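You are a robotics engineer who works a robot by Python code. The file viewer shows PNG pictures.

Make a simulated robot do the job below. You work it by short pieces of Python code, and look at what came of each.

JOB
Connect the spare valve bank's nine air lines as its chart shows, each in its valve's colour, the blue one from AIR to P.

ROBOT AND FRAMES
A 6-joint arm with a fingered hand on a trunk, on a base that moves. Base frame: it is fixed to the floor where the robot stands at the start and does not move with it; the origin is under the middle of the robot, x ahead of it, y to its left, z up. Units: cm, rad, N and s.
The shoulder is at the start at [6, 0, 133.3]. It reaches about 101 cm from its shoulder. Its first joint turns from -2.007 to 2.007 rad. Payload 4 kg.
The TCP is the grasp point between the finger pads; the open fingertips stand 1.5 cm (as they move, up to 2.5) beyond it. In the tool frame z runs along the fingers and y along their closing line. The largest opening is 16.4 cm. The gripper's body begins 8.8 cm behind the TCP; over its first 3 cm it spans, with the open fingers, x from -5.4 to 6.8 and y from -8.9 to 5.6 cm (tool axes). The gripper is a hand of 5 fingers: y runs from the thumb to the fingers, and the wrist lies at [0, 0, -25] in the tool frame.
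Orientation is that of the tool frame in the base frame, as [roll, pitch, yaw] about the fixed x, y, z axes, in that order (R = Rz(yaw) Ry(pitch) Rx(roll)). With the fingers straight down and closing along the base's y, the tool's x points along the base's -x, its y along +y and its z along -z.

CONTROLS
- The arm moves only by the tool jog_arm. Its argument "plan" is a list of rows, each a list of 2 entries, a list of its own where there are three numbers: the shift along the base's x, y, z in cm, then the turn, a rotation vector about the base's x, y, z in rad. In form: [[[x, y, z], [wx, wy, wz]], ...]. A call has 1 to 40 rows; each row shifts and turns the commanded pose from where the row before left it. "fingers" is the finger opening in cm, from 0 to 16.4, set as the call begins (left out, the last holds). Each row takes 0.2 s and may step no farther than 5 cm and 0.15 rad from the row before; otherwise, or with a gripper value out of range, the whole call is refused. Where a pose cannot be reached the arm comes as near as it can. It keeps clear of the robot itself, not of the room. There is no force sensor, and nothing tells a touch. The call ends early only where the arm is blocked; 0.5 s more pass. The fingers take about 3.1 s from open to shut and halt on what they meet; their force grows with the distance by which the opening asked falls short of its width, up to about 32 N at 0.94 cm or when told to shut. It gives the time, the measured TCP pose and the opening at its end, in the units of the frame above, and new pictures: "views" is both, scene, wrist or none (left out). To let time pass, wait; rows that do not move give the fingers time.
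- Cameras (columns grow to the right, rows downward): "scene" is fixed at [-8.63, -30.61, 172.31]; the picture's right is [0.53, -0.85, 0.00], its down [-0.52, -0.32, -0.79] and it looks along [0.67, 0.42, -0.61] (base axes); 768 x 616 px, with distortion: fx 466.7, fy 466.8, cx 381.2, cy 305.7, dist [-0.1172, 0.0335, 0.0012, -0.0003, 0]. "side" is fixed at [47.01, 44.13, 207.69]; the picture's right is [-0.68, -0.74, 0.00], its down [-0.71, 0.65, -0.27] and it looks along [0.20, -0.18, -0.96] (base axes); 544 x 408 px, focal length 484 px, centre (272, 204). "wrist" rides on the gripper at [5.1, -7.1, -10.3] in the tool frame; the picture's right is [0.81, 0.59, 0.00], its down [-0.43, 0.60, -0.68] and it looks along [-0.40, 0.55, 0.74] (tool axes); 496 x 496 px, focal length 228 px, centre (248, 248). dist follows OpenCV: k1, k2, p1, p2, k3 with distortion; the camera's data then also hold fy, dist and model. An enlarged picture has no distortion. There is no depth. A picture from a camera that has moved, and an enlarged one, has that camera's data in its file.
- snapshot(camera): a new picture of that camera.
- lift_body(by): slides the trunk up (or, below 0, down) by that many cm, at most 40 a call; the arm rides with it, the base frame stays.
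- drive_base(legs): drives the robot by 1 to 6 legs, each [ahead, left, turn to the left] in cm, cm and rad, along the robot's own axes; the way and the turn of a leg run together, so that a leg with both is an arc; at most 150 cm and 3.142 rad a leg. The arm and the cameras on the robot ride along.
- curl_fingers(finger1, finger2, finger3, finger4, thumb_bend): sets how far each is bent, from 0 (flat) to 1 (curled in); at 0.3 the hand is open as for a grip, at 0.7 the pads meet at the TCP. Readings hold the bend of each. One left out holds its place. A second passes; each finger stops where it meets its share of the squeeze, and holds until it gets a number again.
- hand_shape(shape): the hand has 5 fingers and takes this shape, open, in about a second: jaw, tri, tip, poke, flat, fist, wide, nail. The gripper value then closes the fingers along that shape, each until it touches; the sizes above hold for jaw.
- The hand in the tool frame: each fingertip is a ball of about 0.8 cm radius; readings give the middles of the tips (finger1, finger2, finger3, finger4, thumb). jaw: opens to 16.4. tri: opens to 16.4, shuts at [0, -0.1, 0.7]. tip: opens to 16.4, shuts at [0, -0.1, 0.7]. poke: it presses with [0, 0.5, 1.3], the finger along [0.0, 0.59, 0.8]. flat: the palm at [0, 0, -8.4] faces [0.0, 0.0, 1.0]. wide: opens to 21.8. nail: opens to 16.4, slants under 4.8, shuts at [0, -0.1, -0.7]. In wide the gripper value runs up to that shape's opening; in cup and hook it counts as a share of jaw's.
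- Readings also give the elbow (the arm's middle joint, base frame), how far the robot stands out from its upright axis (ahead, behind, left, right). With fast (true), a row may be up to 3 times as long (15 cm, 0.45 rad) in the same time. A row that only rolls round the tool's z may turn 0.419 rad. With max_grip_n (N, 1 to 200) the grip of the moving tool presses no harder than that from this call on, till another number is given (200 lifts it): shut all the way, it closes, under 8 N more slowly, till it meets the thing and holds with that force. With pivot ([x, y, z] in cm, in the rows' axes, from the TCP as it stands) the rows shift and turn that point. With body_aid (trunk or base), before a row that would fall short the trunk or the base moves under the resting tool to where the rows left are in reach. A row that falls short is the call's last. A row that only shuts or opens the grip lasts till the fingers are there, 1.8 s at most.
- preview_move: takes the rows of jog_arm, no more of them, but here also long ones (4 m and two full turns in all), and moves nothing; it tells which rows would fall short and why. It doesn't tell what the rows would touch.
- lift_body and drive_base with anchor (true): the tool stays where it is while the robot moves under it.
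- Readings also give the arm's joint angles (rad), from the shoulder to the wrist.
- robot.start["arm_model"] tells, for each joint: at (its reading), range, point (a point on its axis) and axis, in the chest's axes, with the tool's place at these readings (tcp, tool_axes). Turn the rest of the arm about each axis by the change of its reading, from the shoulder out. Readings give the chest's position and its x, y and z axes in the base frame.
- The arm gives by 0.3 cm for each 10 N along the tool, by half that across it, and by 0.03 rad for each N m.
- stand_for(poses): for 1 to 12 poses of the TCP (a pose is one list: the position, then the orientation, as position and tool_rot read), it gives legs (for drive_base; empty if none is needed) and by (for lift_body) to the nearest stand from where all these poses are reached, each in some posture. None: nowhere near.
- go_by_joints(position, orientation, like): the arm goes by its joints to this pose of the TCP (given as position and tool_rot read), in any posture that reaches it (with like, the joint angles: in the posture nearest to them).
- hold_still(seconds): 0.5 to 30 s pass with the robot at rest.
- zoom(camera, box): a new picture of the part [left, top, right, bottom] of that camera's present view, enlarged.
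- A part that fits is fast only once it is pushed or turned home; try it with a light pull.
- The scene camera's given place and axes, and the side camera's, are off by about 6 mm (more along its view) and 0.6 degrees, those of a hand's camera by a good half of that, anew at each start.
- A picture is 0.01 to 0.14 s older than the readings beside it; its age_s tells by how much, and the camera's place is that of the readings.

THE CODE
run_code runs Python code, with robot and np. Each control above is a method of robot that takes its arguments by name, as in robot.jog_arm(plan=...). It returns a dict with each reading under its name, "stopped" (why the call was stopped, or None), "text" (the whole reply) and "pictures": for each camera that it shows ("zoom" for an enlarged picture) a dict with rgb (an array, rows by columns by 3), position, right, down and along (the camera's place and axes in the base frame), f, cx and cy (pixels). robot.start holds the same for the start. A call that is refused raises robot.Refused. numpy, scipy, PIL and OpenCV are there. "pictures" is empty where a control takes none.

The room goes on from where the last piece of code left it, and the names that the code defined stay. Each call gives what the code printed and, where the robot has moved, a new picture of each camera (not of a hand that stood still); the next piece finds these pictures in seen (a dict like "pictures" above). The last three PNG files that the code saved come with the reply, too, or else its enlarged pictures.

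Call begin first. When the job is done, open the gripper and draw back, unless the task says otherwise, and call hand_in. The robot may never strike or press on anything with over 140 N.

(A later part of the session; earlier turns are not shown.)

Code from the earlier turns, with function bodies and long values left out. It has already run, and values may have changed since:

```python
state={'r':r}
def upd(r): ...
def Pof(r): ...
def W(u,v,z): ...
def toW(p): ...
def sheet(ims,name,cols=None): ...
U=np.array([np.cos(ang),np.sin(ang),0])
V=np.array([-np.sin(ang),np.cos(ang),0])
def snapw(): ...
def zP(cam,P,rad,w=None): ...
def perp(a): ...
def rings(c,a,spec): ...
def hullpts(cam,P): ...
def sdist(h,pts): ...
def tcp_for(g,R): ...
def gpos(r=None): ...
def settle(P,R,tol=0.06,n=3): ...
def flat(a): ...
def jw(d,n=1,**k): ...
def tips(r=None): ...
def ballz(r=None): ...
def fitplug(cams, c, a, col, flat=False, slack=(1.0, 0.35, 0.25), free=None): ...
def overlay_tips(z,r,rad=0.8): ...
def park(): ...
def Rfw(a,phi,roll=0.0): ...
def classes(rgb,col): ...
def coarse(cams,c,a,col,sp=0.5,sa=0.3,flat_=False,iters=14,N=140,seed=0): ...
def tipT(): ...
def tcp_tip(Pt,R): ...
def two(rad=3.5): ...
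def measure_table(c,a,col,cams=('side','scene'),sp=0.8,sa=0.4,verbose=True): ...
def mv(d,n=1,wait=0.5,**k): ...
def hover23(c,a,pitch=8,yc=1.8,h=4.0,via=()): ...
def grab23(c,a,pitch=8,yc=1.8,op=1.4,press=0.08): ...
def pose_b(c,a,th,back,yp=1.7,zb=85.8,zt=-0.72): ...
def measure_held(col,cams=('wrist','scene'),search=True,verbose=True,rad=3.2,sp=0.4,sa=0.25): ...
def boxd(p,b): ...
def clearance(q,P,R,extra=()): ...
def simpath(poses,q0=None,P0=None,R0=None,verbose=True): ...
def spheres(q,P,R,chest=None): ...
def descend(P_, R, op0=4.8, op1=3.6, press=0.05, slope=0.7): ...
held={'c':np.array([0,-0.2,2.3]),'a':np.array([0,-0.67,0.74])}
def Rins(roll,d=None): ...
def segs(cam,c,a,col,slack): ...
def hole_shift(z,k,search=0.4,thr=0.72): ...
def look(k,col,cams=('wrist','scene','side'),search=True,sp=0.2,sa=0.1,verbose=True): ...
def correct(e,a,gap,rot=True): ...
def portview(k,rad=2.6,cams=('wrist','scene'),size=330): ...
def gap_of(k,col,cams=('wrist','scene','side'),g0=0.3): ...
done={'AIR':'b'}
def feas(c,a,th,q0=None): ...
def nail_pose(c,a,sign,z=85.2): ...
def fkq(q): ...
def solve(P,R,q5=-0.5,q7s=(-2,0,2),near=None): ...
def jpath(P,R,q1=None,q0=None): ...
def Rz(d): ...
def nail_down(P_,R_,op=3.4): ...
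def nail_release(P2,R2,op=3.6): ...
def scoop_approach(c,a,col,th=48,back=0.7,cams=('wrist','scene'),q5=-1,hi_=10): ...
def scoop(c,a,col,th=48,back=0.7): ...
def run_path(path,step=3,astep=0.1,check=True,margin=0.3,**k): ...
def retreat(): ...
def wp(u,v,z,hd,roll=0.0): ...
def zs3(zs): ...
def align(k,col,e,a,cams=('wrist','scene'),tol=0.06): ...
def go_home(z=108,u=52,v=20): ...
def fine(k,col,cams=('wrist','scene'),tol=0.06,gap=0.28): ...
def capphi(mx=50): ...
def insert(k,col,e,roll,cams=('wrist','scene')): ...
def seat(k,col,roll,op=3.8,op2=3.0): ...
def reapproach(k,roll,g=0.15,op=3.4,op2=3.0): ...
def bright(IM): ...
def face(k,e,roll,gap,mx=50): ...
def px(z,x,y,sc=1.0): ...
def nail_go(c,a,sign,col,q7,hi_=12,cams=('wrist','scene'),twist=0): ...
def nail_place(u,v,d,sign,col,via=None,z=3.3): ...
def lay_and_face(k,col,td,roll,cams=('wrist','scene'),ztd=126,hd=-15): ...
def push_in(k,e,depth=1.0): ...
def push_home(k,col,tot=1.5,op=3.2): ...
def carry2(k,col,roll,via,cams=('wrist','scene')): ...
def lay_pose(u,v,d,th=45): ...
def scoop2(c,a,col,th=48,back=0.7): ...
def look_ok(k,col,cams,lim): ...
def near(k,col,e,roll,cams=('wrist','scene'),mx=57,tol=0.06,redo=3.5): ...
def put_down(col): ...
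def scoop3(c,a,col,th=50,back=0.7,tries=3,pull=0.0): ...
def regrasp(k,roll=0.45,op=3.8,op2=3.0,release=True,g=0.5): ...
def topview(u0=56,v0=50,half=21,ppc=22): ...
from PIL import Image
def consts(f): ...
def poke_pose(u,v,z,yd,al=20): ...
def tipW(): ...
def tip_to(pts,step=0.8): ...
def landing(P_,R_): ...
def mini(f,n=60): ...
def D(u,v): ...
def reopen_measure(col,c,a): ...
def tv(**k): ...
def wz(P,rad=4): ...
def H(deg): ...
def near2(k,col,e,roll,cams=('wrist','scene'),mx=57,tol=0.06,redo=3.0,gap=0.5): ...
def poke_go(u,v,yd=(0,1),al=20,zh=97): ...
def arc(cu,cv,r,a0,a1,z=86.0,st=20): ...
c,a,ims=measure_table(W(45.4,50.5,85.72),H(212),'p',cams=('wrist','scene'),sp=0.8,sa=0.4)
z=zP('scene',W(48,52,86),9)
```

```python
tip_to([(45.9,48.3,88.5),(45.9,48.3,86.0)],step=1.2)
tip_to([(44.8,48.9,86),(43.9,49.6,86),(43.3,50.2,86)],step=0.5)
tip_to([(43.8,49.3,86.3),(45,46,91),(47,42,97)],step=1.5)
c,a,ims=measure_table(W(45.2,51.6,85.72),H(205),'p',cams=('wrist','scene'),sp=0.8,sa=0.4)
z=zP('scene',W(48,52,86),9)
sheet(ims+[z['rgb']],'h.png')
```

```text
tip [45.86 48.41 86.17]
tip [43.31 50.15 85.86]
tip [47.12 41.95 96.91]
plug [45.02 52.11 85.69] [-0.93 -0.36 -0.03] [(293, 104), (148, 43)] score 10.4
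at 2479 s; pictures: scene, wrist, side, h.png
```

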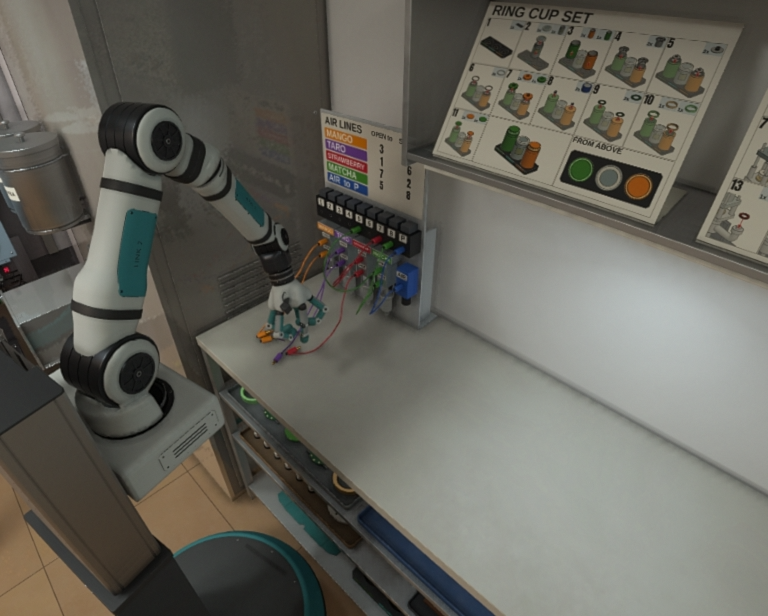

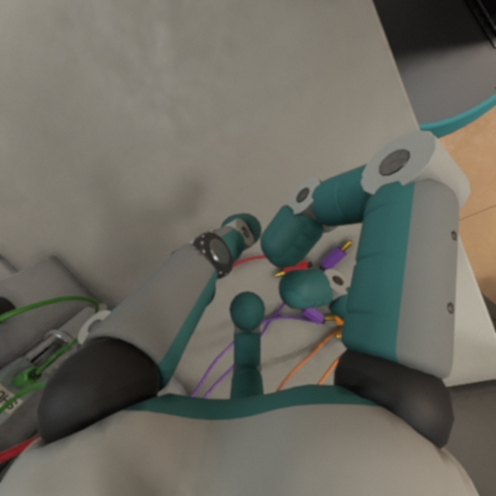

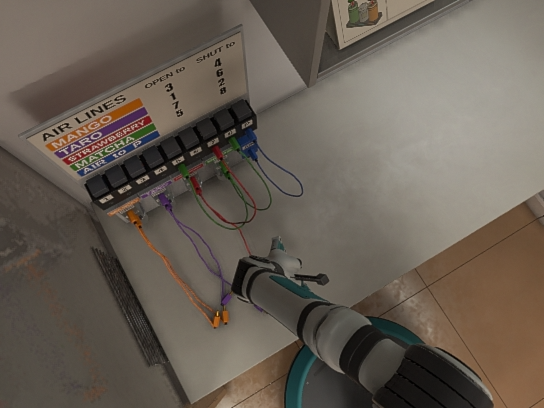

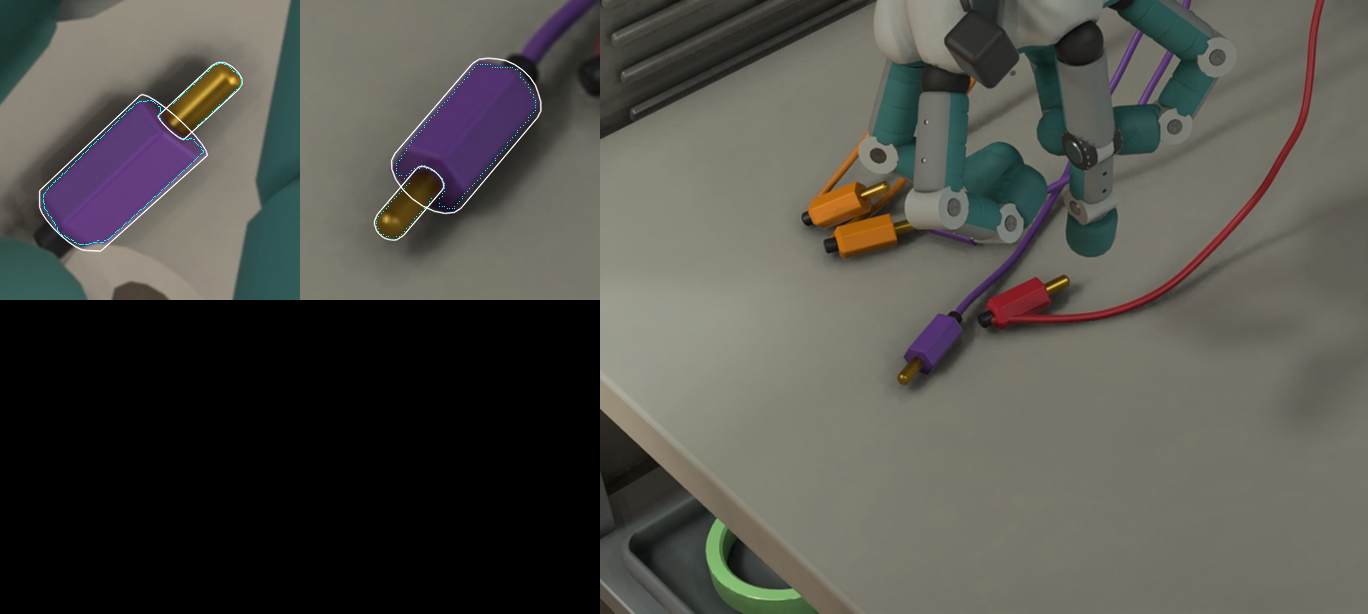

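```python
c,a,ims=nail_go(c,a,-1,'p',1.5,hi_=12)
P_,R_=nail_pose(c,a,-1)
print(landing(P_,R_), state['r']['joint angles'])
sheet(ims,'h.png')
```

```text
plug [44.73 51.87 85.73] [-0.92 -0.38 -0.  ] [(243, 0), (142, 36)] score 6.4
[array([53.6, 59.3, 86. ]), array([46.9, 50.5, 85.9]), array([44.2, 49.3, 85.9]), array([33. , 50.8, 86.2]), array([43.8, 54.1, 85.9])] [-0.187, 0.545, 0.0, 2.136, -0.005, 0.461, 1.606]
at 2493 s; pictures: scene, wrist, side, h.png
```

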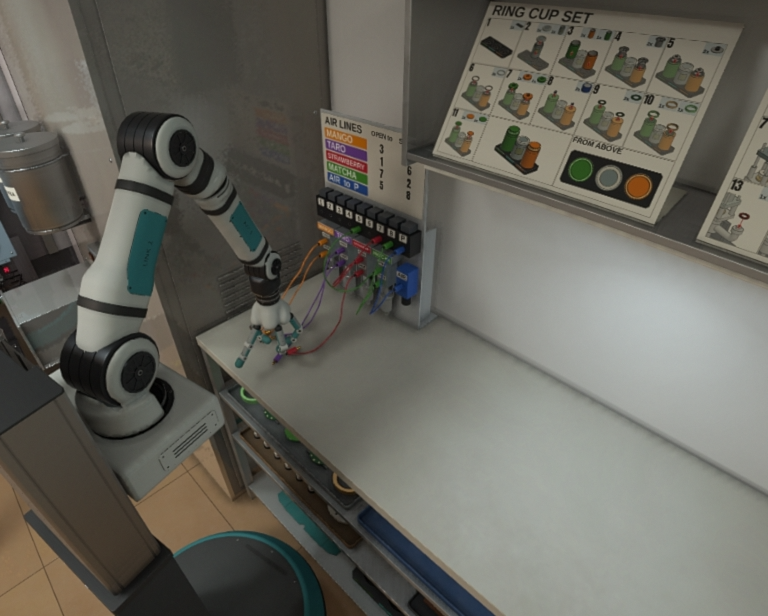

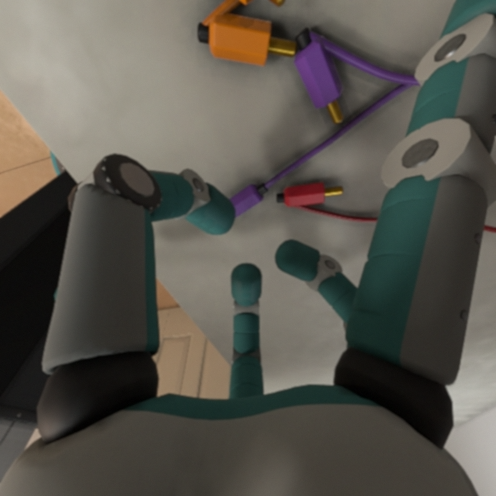

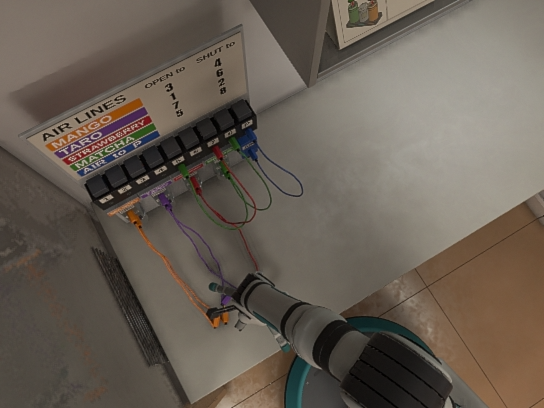

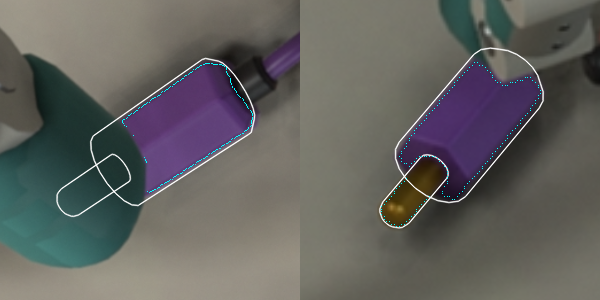

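```python
nail_down(P_,R_,op=3.0)
via=[nail_pose(W(46.5,50.5,0),H(208),-1,z=91),nail_pose(W(50,45,0),H(238),-1,z=91),nail_pose(W(53,40,0),H(258),-1,z=90.5)]
c,a,ims=nail_place(53.5,39.5,H(259),-1,'p',via=via)
c,a,ims=scoop_approach(c,a,'p',th=50,hi_=8,q5=-1)
print(toW(c),toW(a),state['r']['joint angles'])
z=zP('scene',c+5*V,12)
sheet(ims+[z['rgb']],'h.png')
```

```text
down [-0.08 -0.01  0.11] [1.06 1.   1.05 1.   1.07]
w 1.26 [0.13, 0.73, 0.73, 0.14, 0.61]
w 1.26
w 1.25
plug [53.29 39.72 85.72] [-0.19 -0.98 -0.02] [(147, 37)] score 4.0
plug [53.46 39.76 85.67] [-0.2  -0.98 -0.01] [(211, 110), (148, 38)] score 7.0
[53.46 39.76 85.67] [-0.2  -0.98 -0.01] [-0.213, 0.929, 0.0, 1.614, -0.716, 1.279, -0.492]
at 2523 s; pictures: scene, wrist, side, h.png
```

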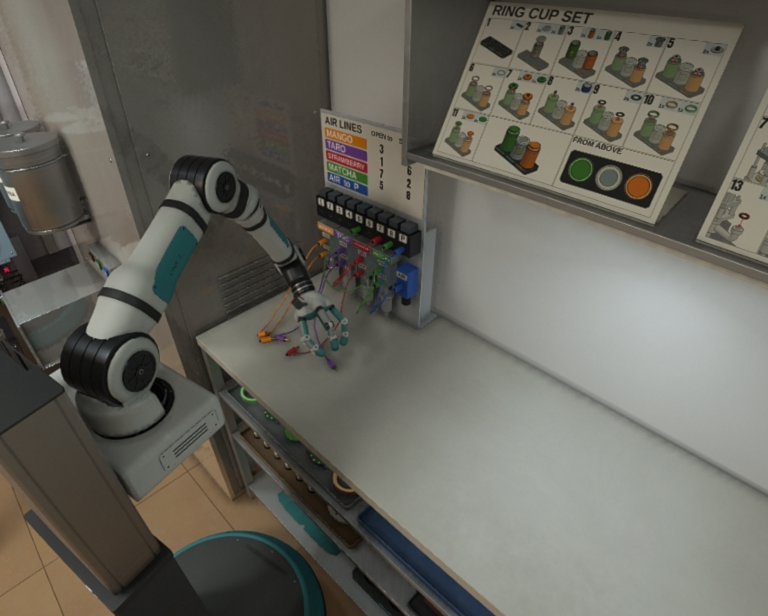

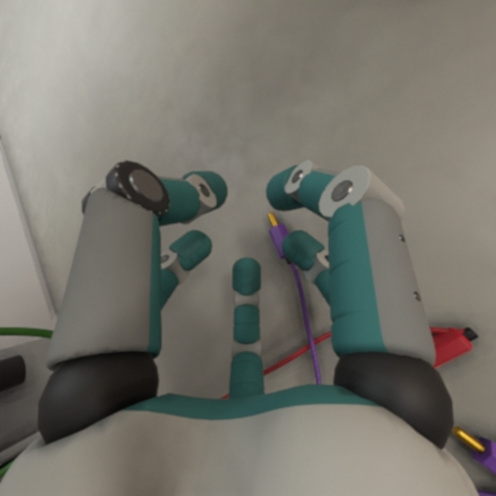

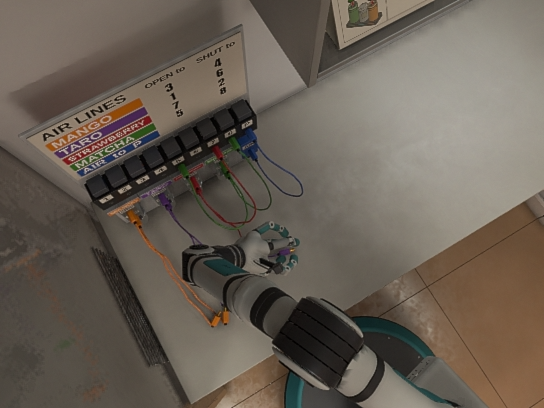

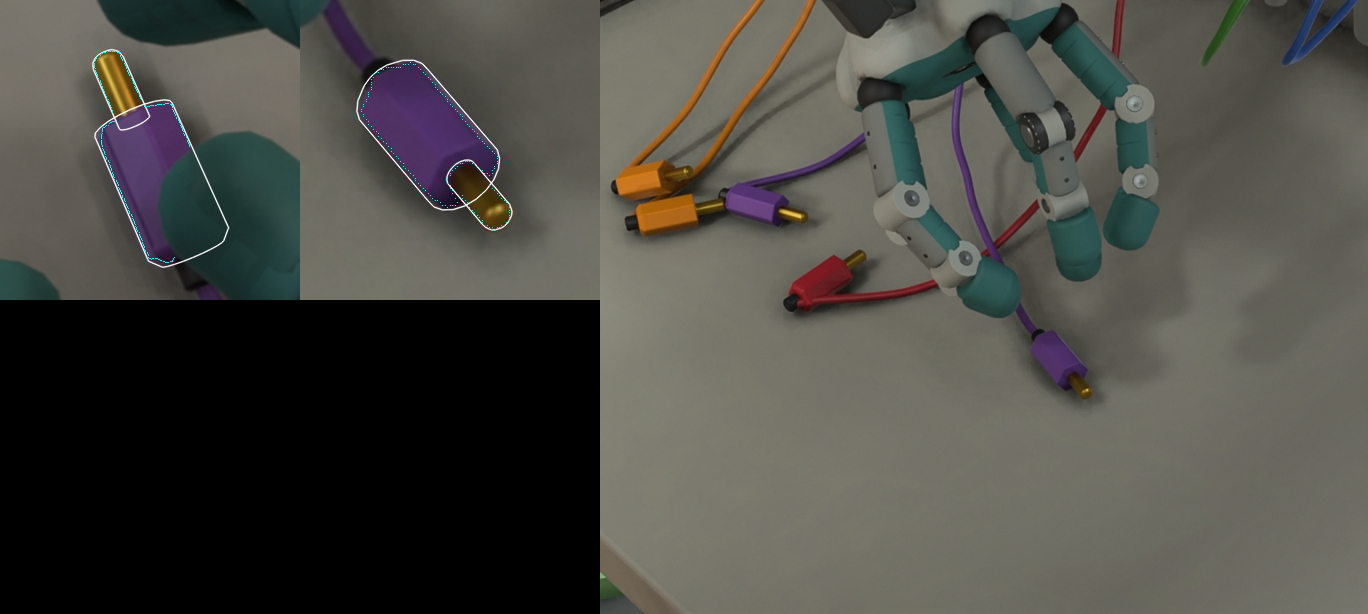

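```python
out=scoop3(c,a,'p',50,back=0.65,pull=0)
z=zP('scene',Pof(state['r']),6)
sheet(list(out[2])+[z['rgb']],'h.png')
```

```text
down [ 0.03 -0.05  0.36] [3.25 0.96 1.05 3.21 4.58]
w 2.05 0.0 [0.65, 0.64, 0.65, 0.66, 0.7]
w 0.0 [0.66, 0.65, 0.66, 0.67, 0.7] [[0.82, -0.24, 1.14], [1.15, 0.88, 1.05], [-1.04, 0.93, 1.04], [-0.88, -0.2, 0.9], [-0.02, -0.86, 0.8]]
held c [-0.3   1.09  2.78] phi 58.9 yaw 8.7 [(0, 75), (106, 25)] score 2.9 | tip W [52.74 36.05 88.66] [-0.33 -0.89  0.32]
at 2537 s; pictures: scene, wrist, side, h.png
```

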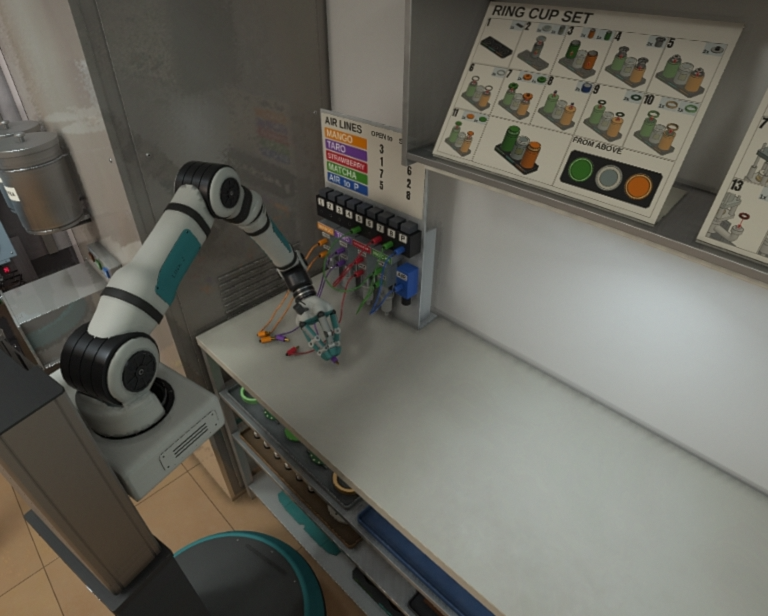

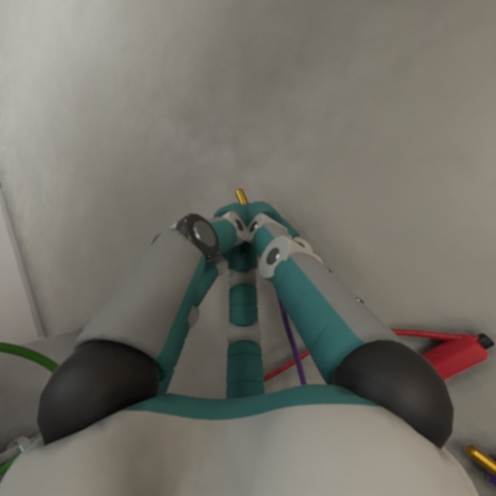

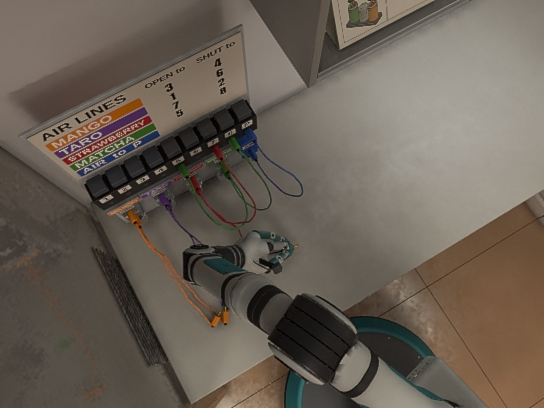

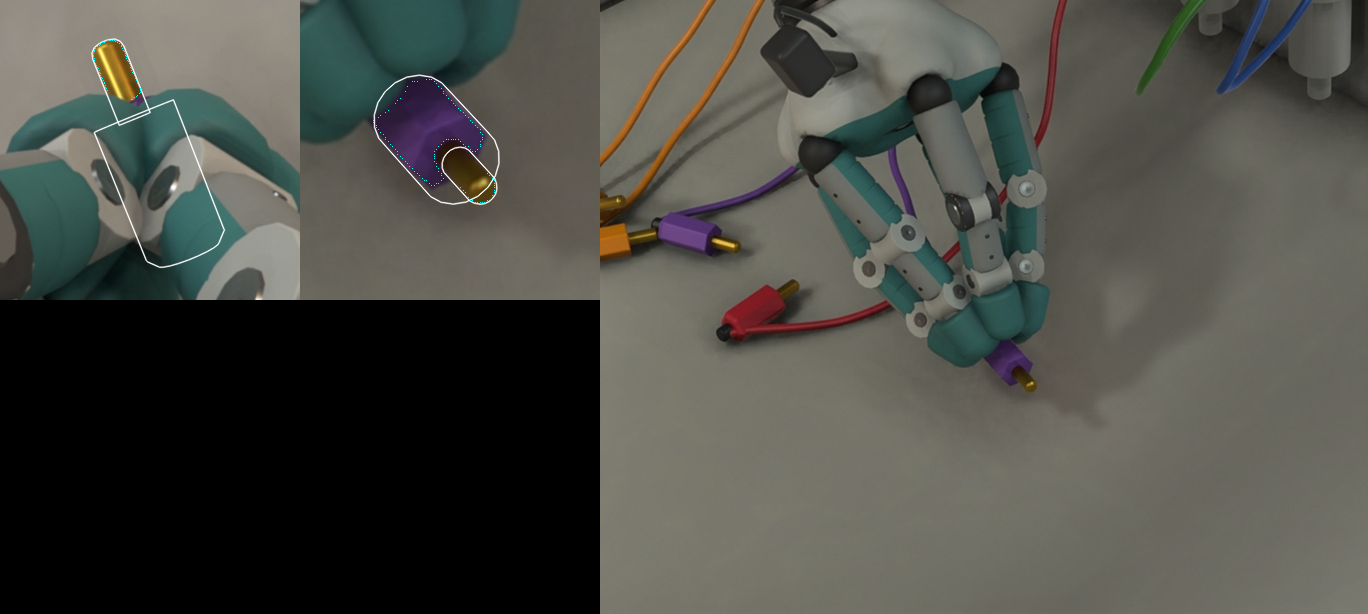

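```python
held['c']=np.array([-0.05,0.55,2.25]); held['a']=np.array([0.02,-0.62,0.78]); held['a']/=np.linalg.norm(held['a'])
out=measure_held('p',search=False)
out2=measure_held('p',search=False)
sheet(list(out[2])+list(out2[2]),'h.png')
```

```text
held c [0.04 0.63 2.19] phi 40.9 yaw 0.2 [(0, 67), (106, 35)] score 0.0 | tip W [52.79 36.01 88.55] [-0.2  -0.98  0.02]
held c [0.05 0.63 2.18] phi 41.0 yaw 0.1 [(0, 67), (107, 36)] score 0.0 | tip W [52.79 36.02 88.57] [-0.2  -0.98  0.02]
at 2541 s; pictures: h.png
```

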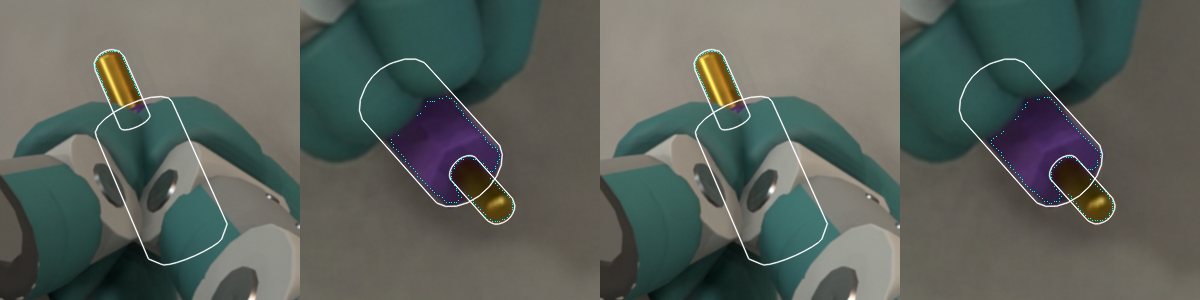

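```python
state['occ']='rg'
e,a,ims,zs=carry2('6','p',0.38,[wp(53,39,98,-95),wp(56.5,43,109,-58,0.2),wp(62.5,47,115,-22,0.35)])
print(e,toW(a),held)
sheet(bright(ims),'h.png')
```

```text
q [-0.28  0.76  0.    1.68 -0.71  1.33 -0.59] worst 0.00 maxstep 0.06 min|q6| 1.29 clear 6.1 tip2-table
  q [-0.39  0.45  0.    1.87 -0.91  1.25 -1.12] worst 0.00 maxstep 0.07 min|q6| 1.25 clear 6.1 tip2-table
  q [-0.39  0.25  0.    2.01 -1.16  0.96 -1.57] worst 0.00 maxstep 0.07 min|q6| 0.96 clear 6.1 tip2-table
  q [-0.25  0.24  0.    2.08 -1.47  0.59 -1.65] worst 0.00 maxstep 0.08 min|q6| 0.59 clear 6.1 tip2-table
  q [-0.2   0.35  0.    1.94 -1.44  0.56 -1.72] worst 0.00 maxstep 0.08 min|q6| 0.56 clear 5.7 tip4-bank
tip-hole [-3.38 -0.15  0.2 ] dir deg v -1.4 z 5.2 [(0, 73), (37, 36)] sc 0.0 wr0.08 sc0.01  offs 0.01 | c_t [-0.15  0.58  2.26]
tip-hole [-3.38 -0.14  0.21] dir deg v -1.1 z 5.7 [(0, 73), (39, 36)] sc 0.0 wr0.08 sc0.01  offs 0.02 | c_t [-0.15  0.6   2.27]
[-3.38 -0.14  0.21] [ 0.99 -0.02  0.1 ] {'c': array([-0.15,  0.6 ,  2.27]), 'a': array([ 0.05, -0.72,  0.69])}
at 2558 s; pictures: scene, wrist, side, h.png
```

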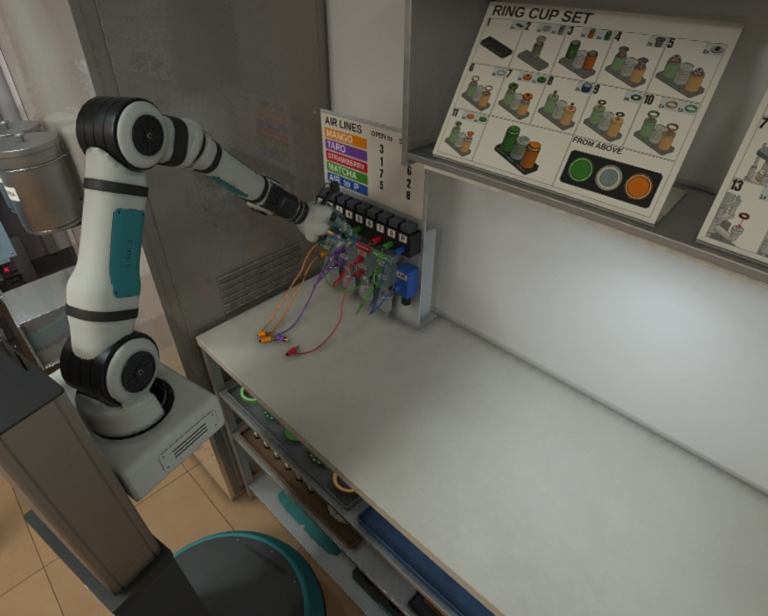

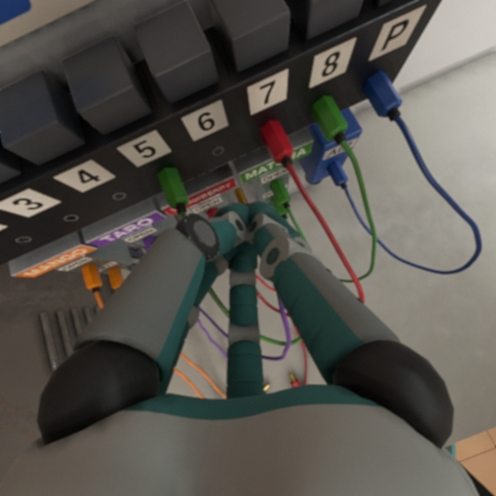

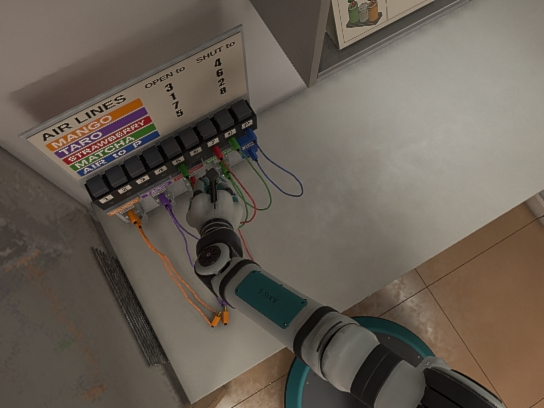

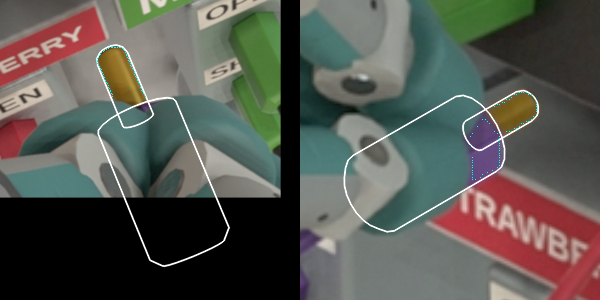

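```python
e,a,IM=near2('6','p',e,0.4)
sheet(bright(IM),'h.png',4)
```

```text
tip-hole [-1.15  0.07 -0.04] dir deg v -0.6 z 1.6 [(0, 55), (45, 35)] sc 0.0 wr0.14 sc0.01  offs 0.01 | c_t [-0.29  0.63  2.18]
tip-hole [-0.44 -0.09  0.03] dir deg v -0.5 z 1.4 [(0, 70), (37, 37)] sc 0.0 wr0.03 sc0.03  offs 0.01 | c_t [-0.23  0.62  2.26]
tip-hole [-0.48 -0.01  0.02] dir deg v -0.2 z 1.3 [(0, 70), (41, 34)] sc 0.0 wr0.14 sc0.03  offs 0.03 | c_t [-0.19  0.63  2.27]
tilt 1.3 phi 47.4 [-0.159, 0.415, 0.0, 1.778, -1.119, 0.55, -2.103]
at 2568 s; pictures: scene, wrist, side, h.png
```

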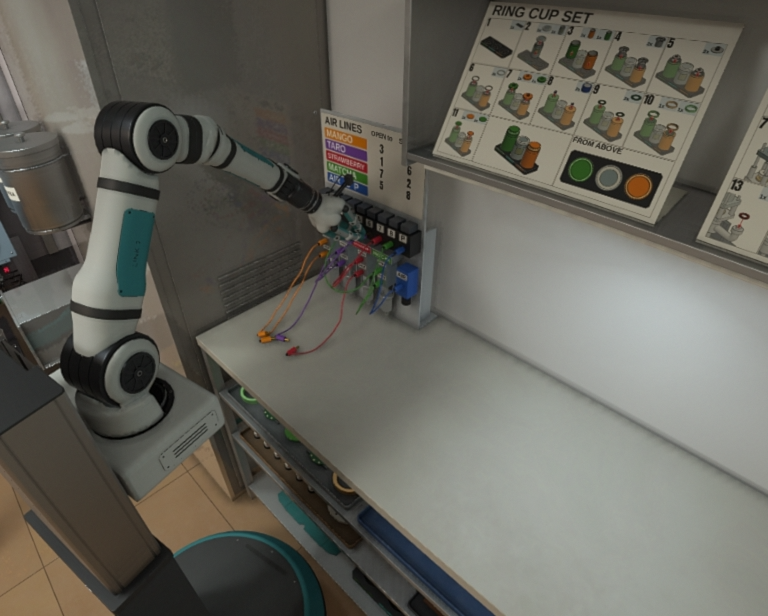

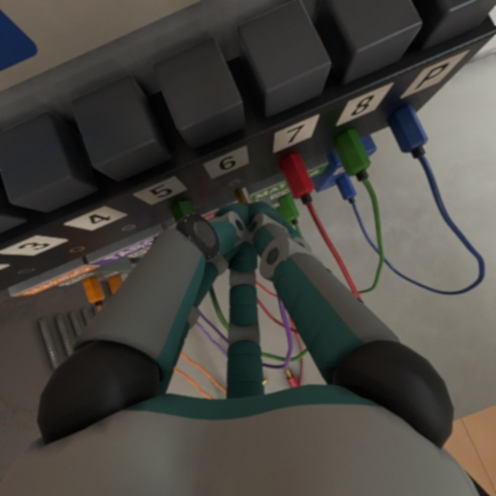

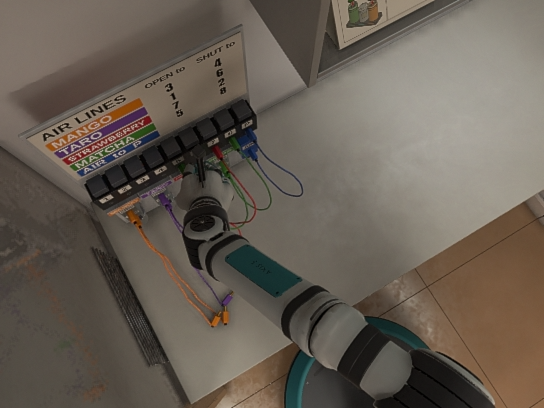

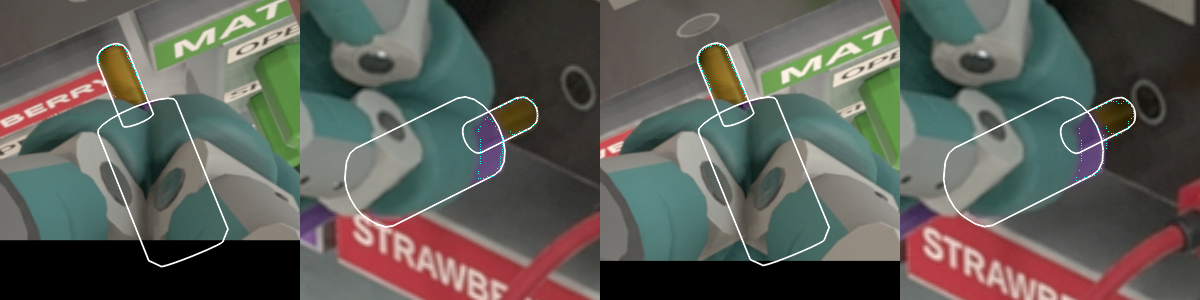

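```python
IM=push_in('6',e)
sheet(bright(IM),'h.png',4)
```

```text
pushed [ 0.78 -0.02  0.03] [1.32 0.08 0.15] want 1.48 [0.66, 0.65, 0.66, 0.68, 0.7]
at 2574 s; pictures: scene, wrist, side, h.png
```

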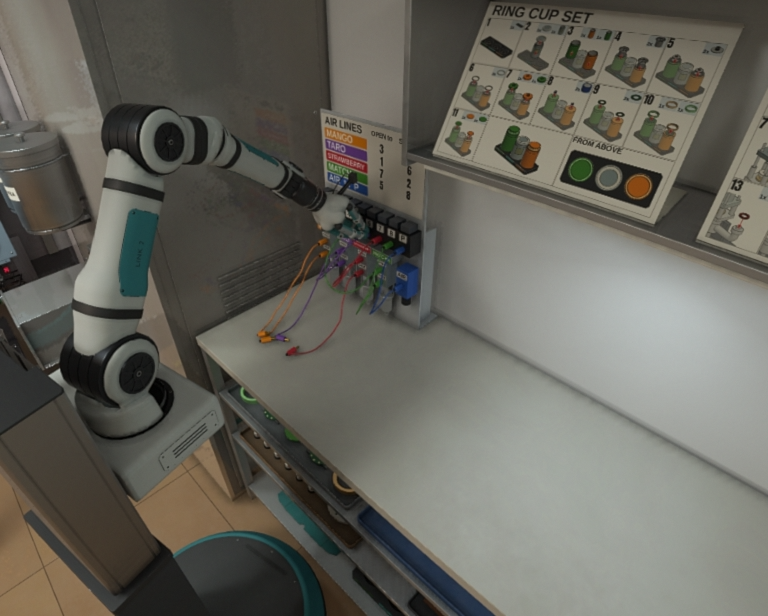

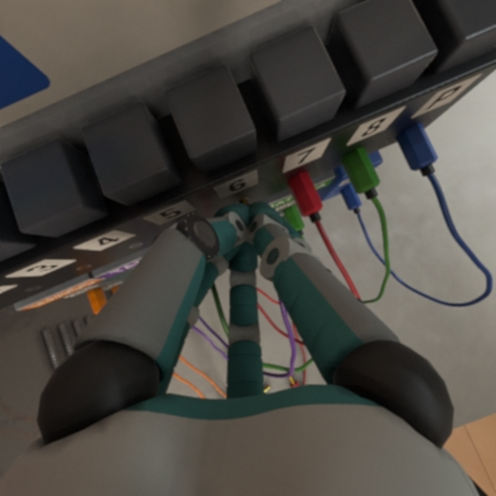

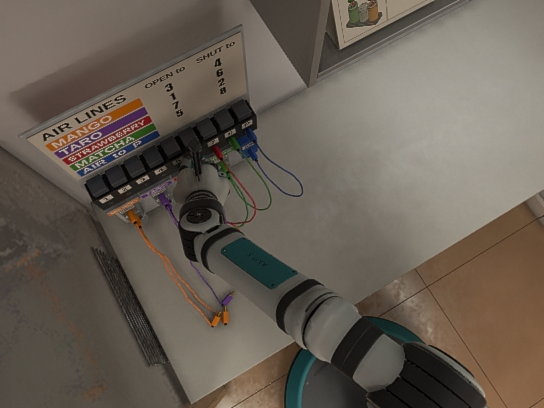

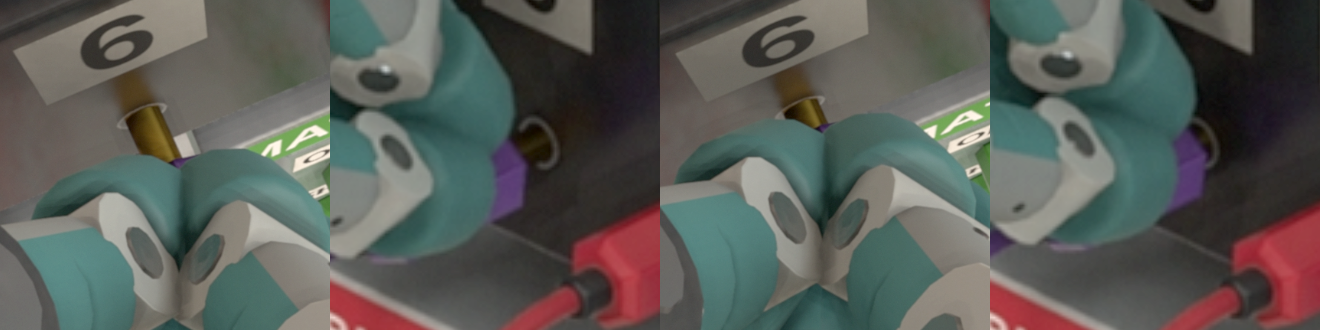

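```python
regrasp('6',roll=0.2,op=3.3,op2=2.8,g=0.6)
sheet(bright(portview('6',rad=4,size=420)),'h.png',4)
```

```text
regrasp err [0.02 0.06 0.24] [-0.106, 0.445, 0.0, 1.991, -2.374, 0.543, -0.735]
at 2588 s; pictures: scene, wrist, side, h.png
```

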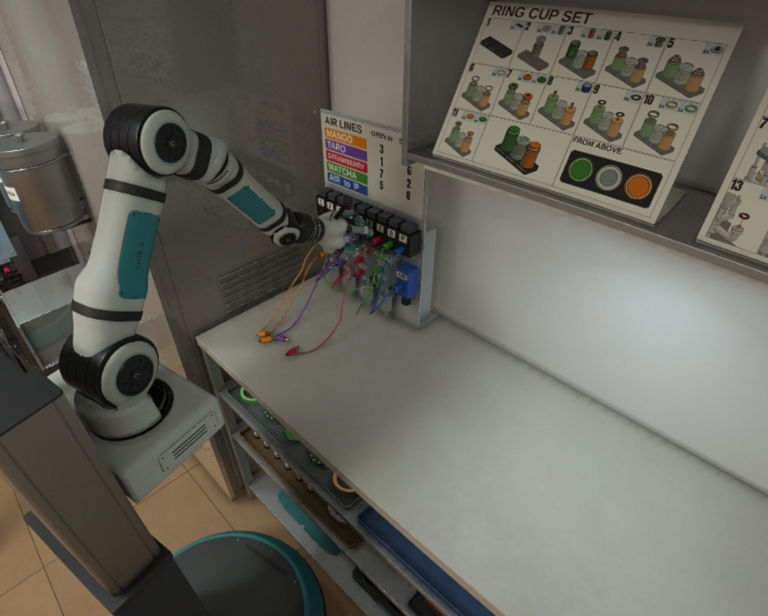

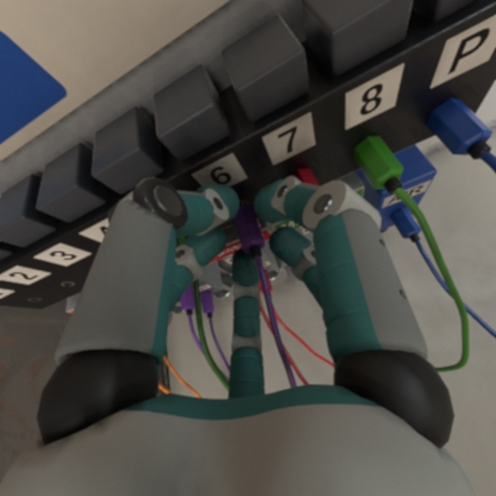

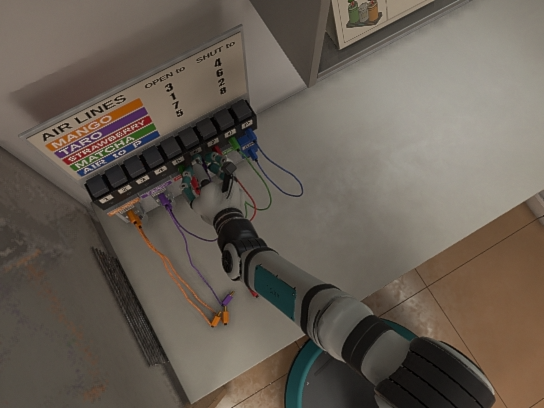

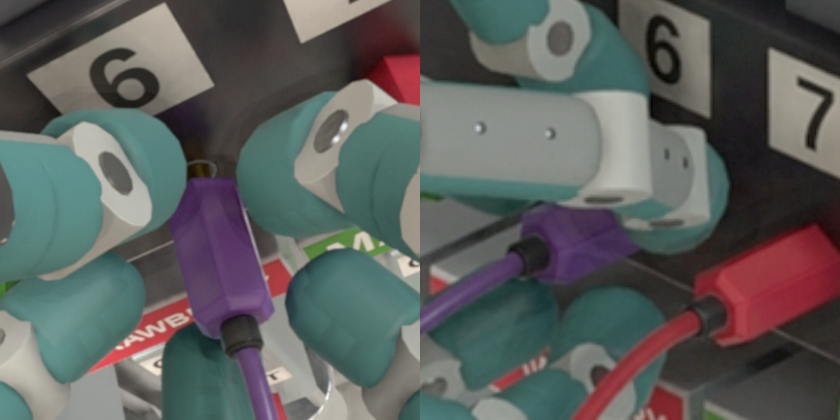

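```python
IM=push_home('6','p',tot=1.5,op=3.0)
retreat()
IM2=gap_of('6','p')
sheet(bright(list(IM)+list(IM2)),'h.png',3)
```

```text
grip 0.98 [0.67, 0.67, 0.7, 0.7, 0.68] [0.51 0.45 0.08]
[0.05 0.01 0.01] [-0.07  0.04  0.09] [0.12 0.01 0.18] [0.17 0.02 0.07] [0.16 0.1  0.1 ]
relaxed [ 0.22 -0.13  0.05]
at 2604 s; pictures: scene, wrist, side, h.png
```

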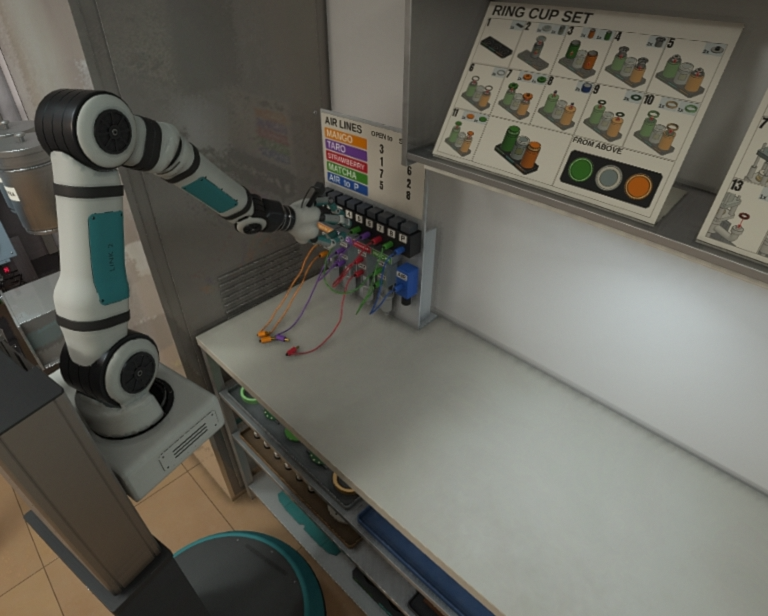

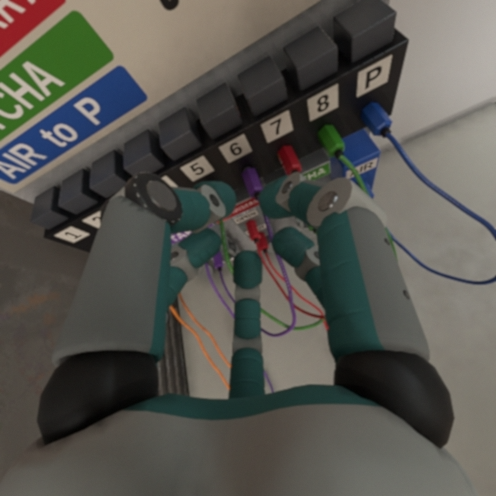

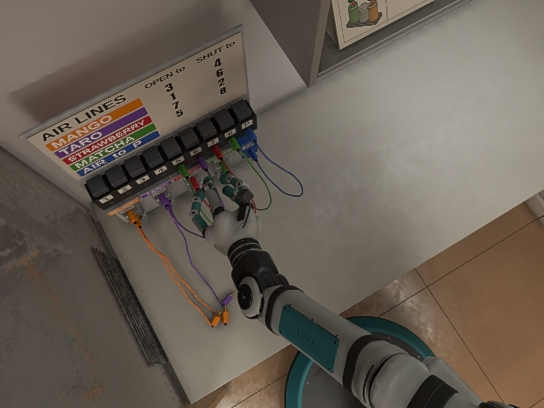

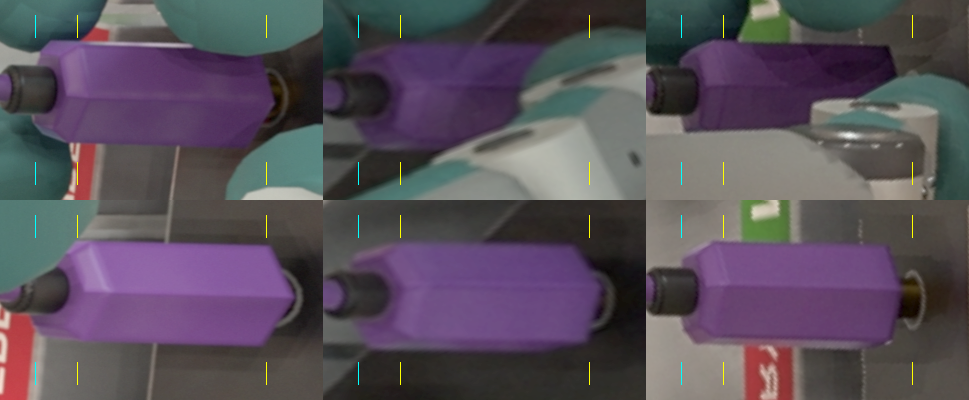

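```python
mini(reapproach,200)
reapproach('6',0.2,g=0.45,op=3.2,op2=2.8)
sheet(bright(portview('6',rad=4,size=420)),'h.png',4)
```

```text
reapproach Rgrip + NULL U roll np radians + NULL|self 25 () () =Rr port k g 1.35 + 0.45 + U * - Rr np array + NULL|self (0, 0, 0.7) () @ - =Pc run_path + NULL Pc W + NULL -4.2 0 2.8 () + Rr Pc W + NULL -1.2 0 0.3 () + Rr 1.0 0.05 -1 op ('step', 'astep', 'margin', 'fingers') () =r settle + NULL Pc W + NULL -1.2 0 0.3 () + Rr 1 ('n',) () =r mv + NULL Pc Pof + NULL r () - 3 op2 ('fingers',) () =r settle + NULL Pc, Rr 0.12 2 ('tol', 'n') () =r, Pc state 'Pc' = Rr state 'Rr' = r
at 2612 s; pictures: scene, wrist, side, h.png
```

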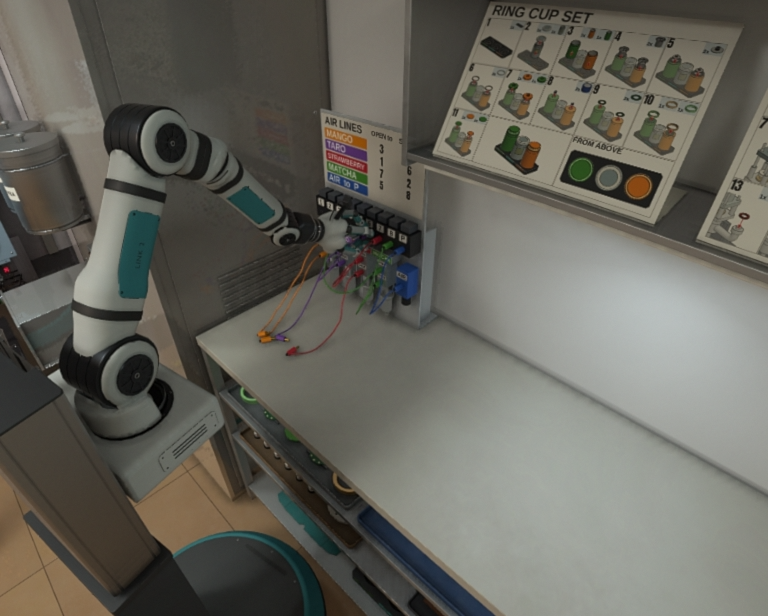

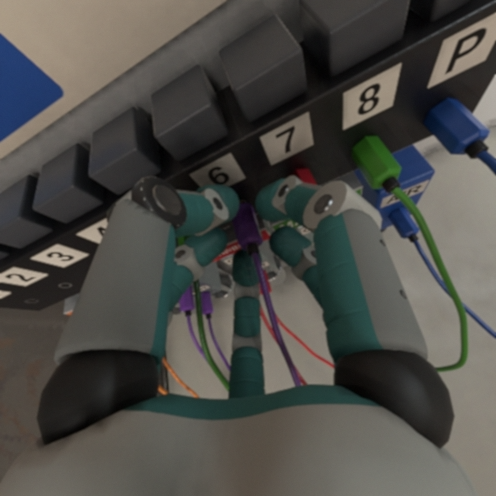

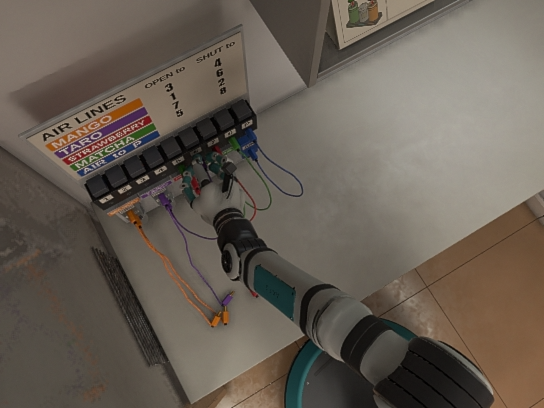

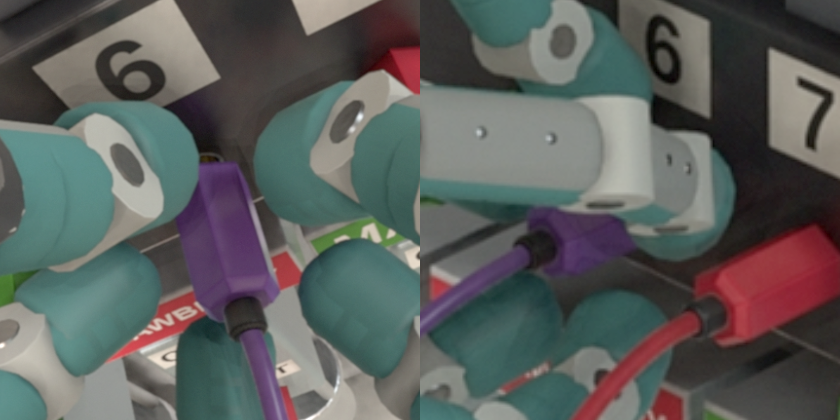

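```python
def push_home2(k,col,gap=0.45,mx=2.1,op=3.0):
    r=mv((0,0,0),1,fingers=0,max_grip_n=30); P0=Pof(r)
    print('grip',r['gripper_width'],r['bend'],toW(P0-state['Pc']))
    o=[]; n=0; extra=None
    while n*0.3<mx-0.01:
        r=mv(0.3*U,2); n+=1; o.append(toW(Pof(r)-P0).round(2))
        if extra is not None: break
        if n>=3 and o[-1][0]>gap and (o[-1][0]-o[-2][0]>0.25 or n>=5): extra=1
    print(*o)
    back=max(0.3,n*0.3-max(o[-1][0],0.2)+0.1)
    r=mv(-back*U,2); print('relaxed',toW(Pof(r)-P0))
    mv((0,0,0),2,fingers=op,max_grip_n=8)
    return gap_of(k,col)
IM=push_home2('6','p',gap=0.4)
retreat()
IM2=gap_of('6','p')
sheet(bright(list(IM)+list(IM2)),'h.png',3)
```

```text
grip 1.13 [0.68, 0.67, 0.69, 0.7, 0.67] [0.3  0.14 0.15]
[0.02 0.01 0.  ] [0.07 0.01 0.01] [ 0.16 -0.    0.05] [0.48 0.05 0.05] [0.49 0.07 0.04]
relaxed [0.42 0.05 0.  ]
at 2627 s; pictures: scene, wrist, side, h.png
```

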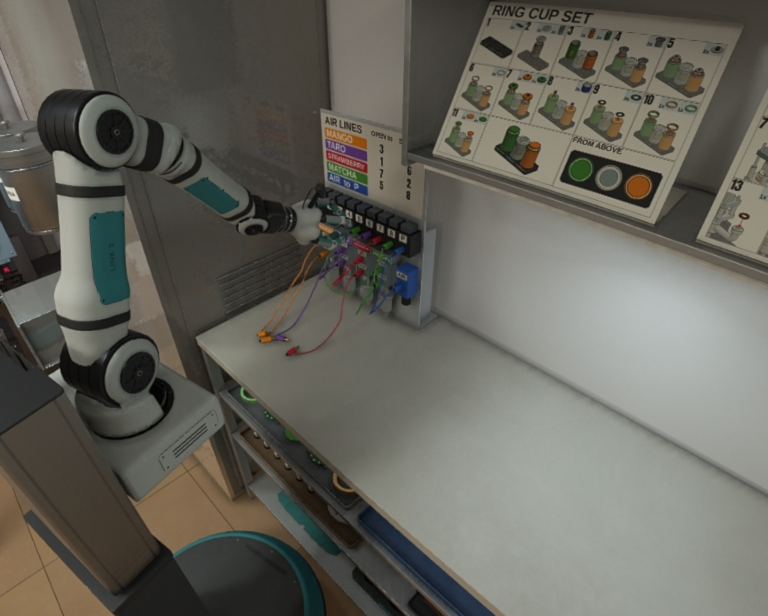

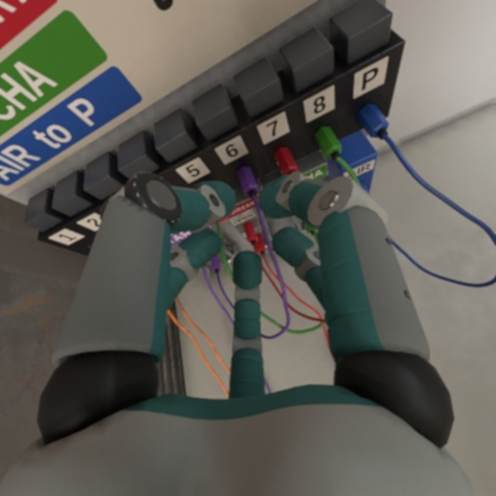

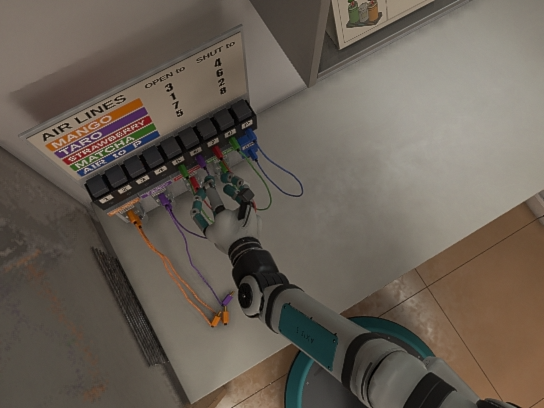

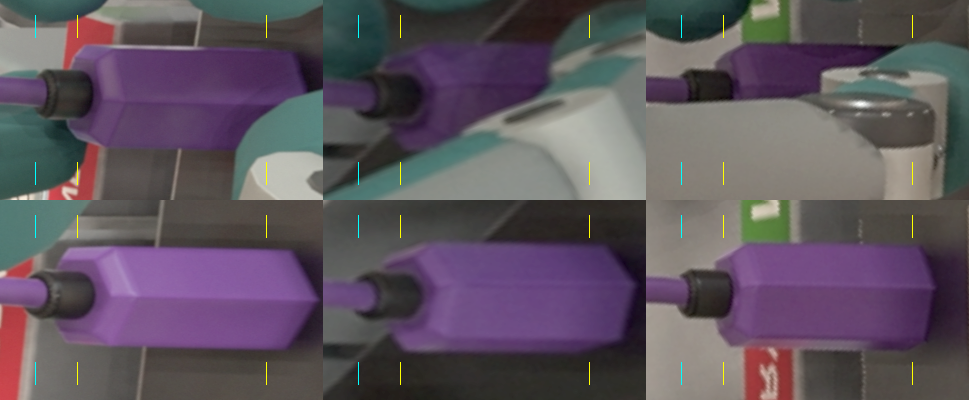

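```python
done['6']='p'
z=zP('scene',W(68,53,102),13)
Image.fromarray(bright([z['rgb']])[0]).resize((1152,924),Image.LANCZOS).save('h.png')
go_home(u=48,v=14,z=112)
state['pinh']=36; state['pins']=0.45; state['occ']=''
tv()
```

```text
at 2633 s; pictures: scene, wrist, side, h.png, top.png
```

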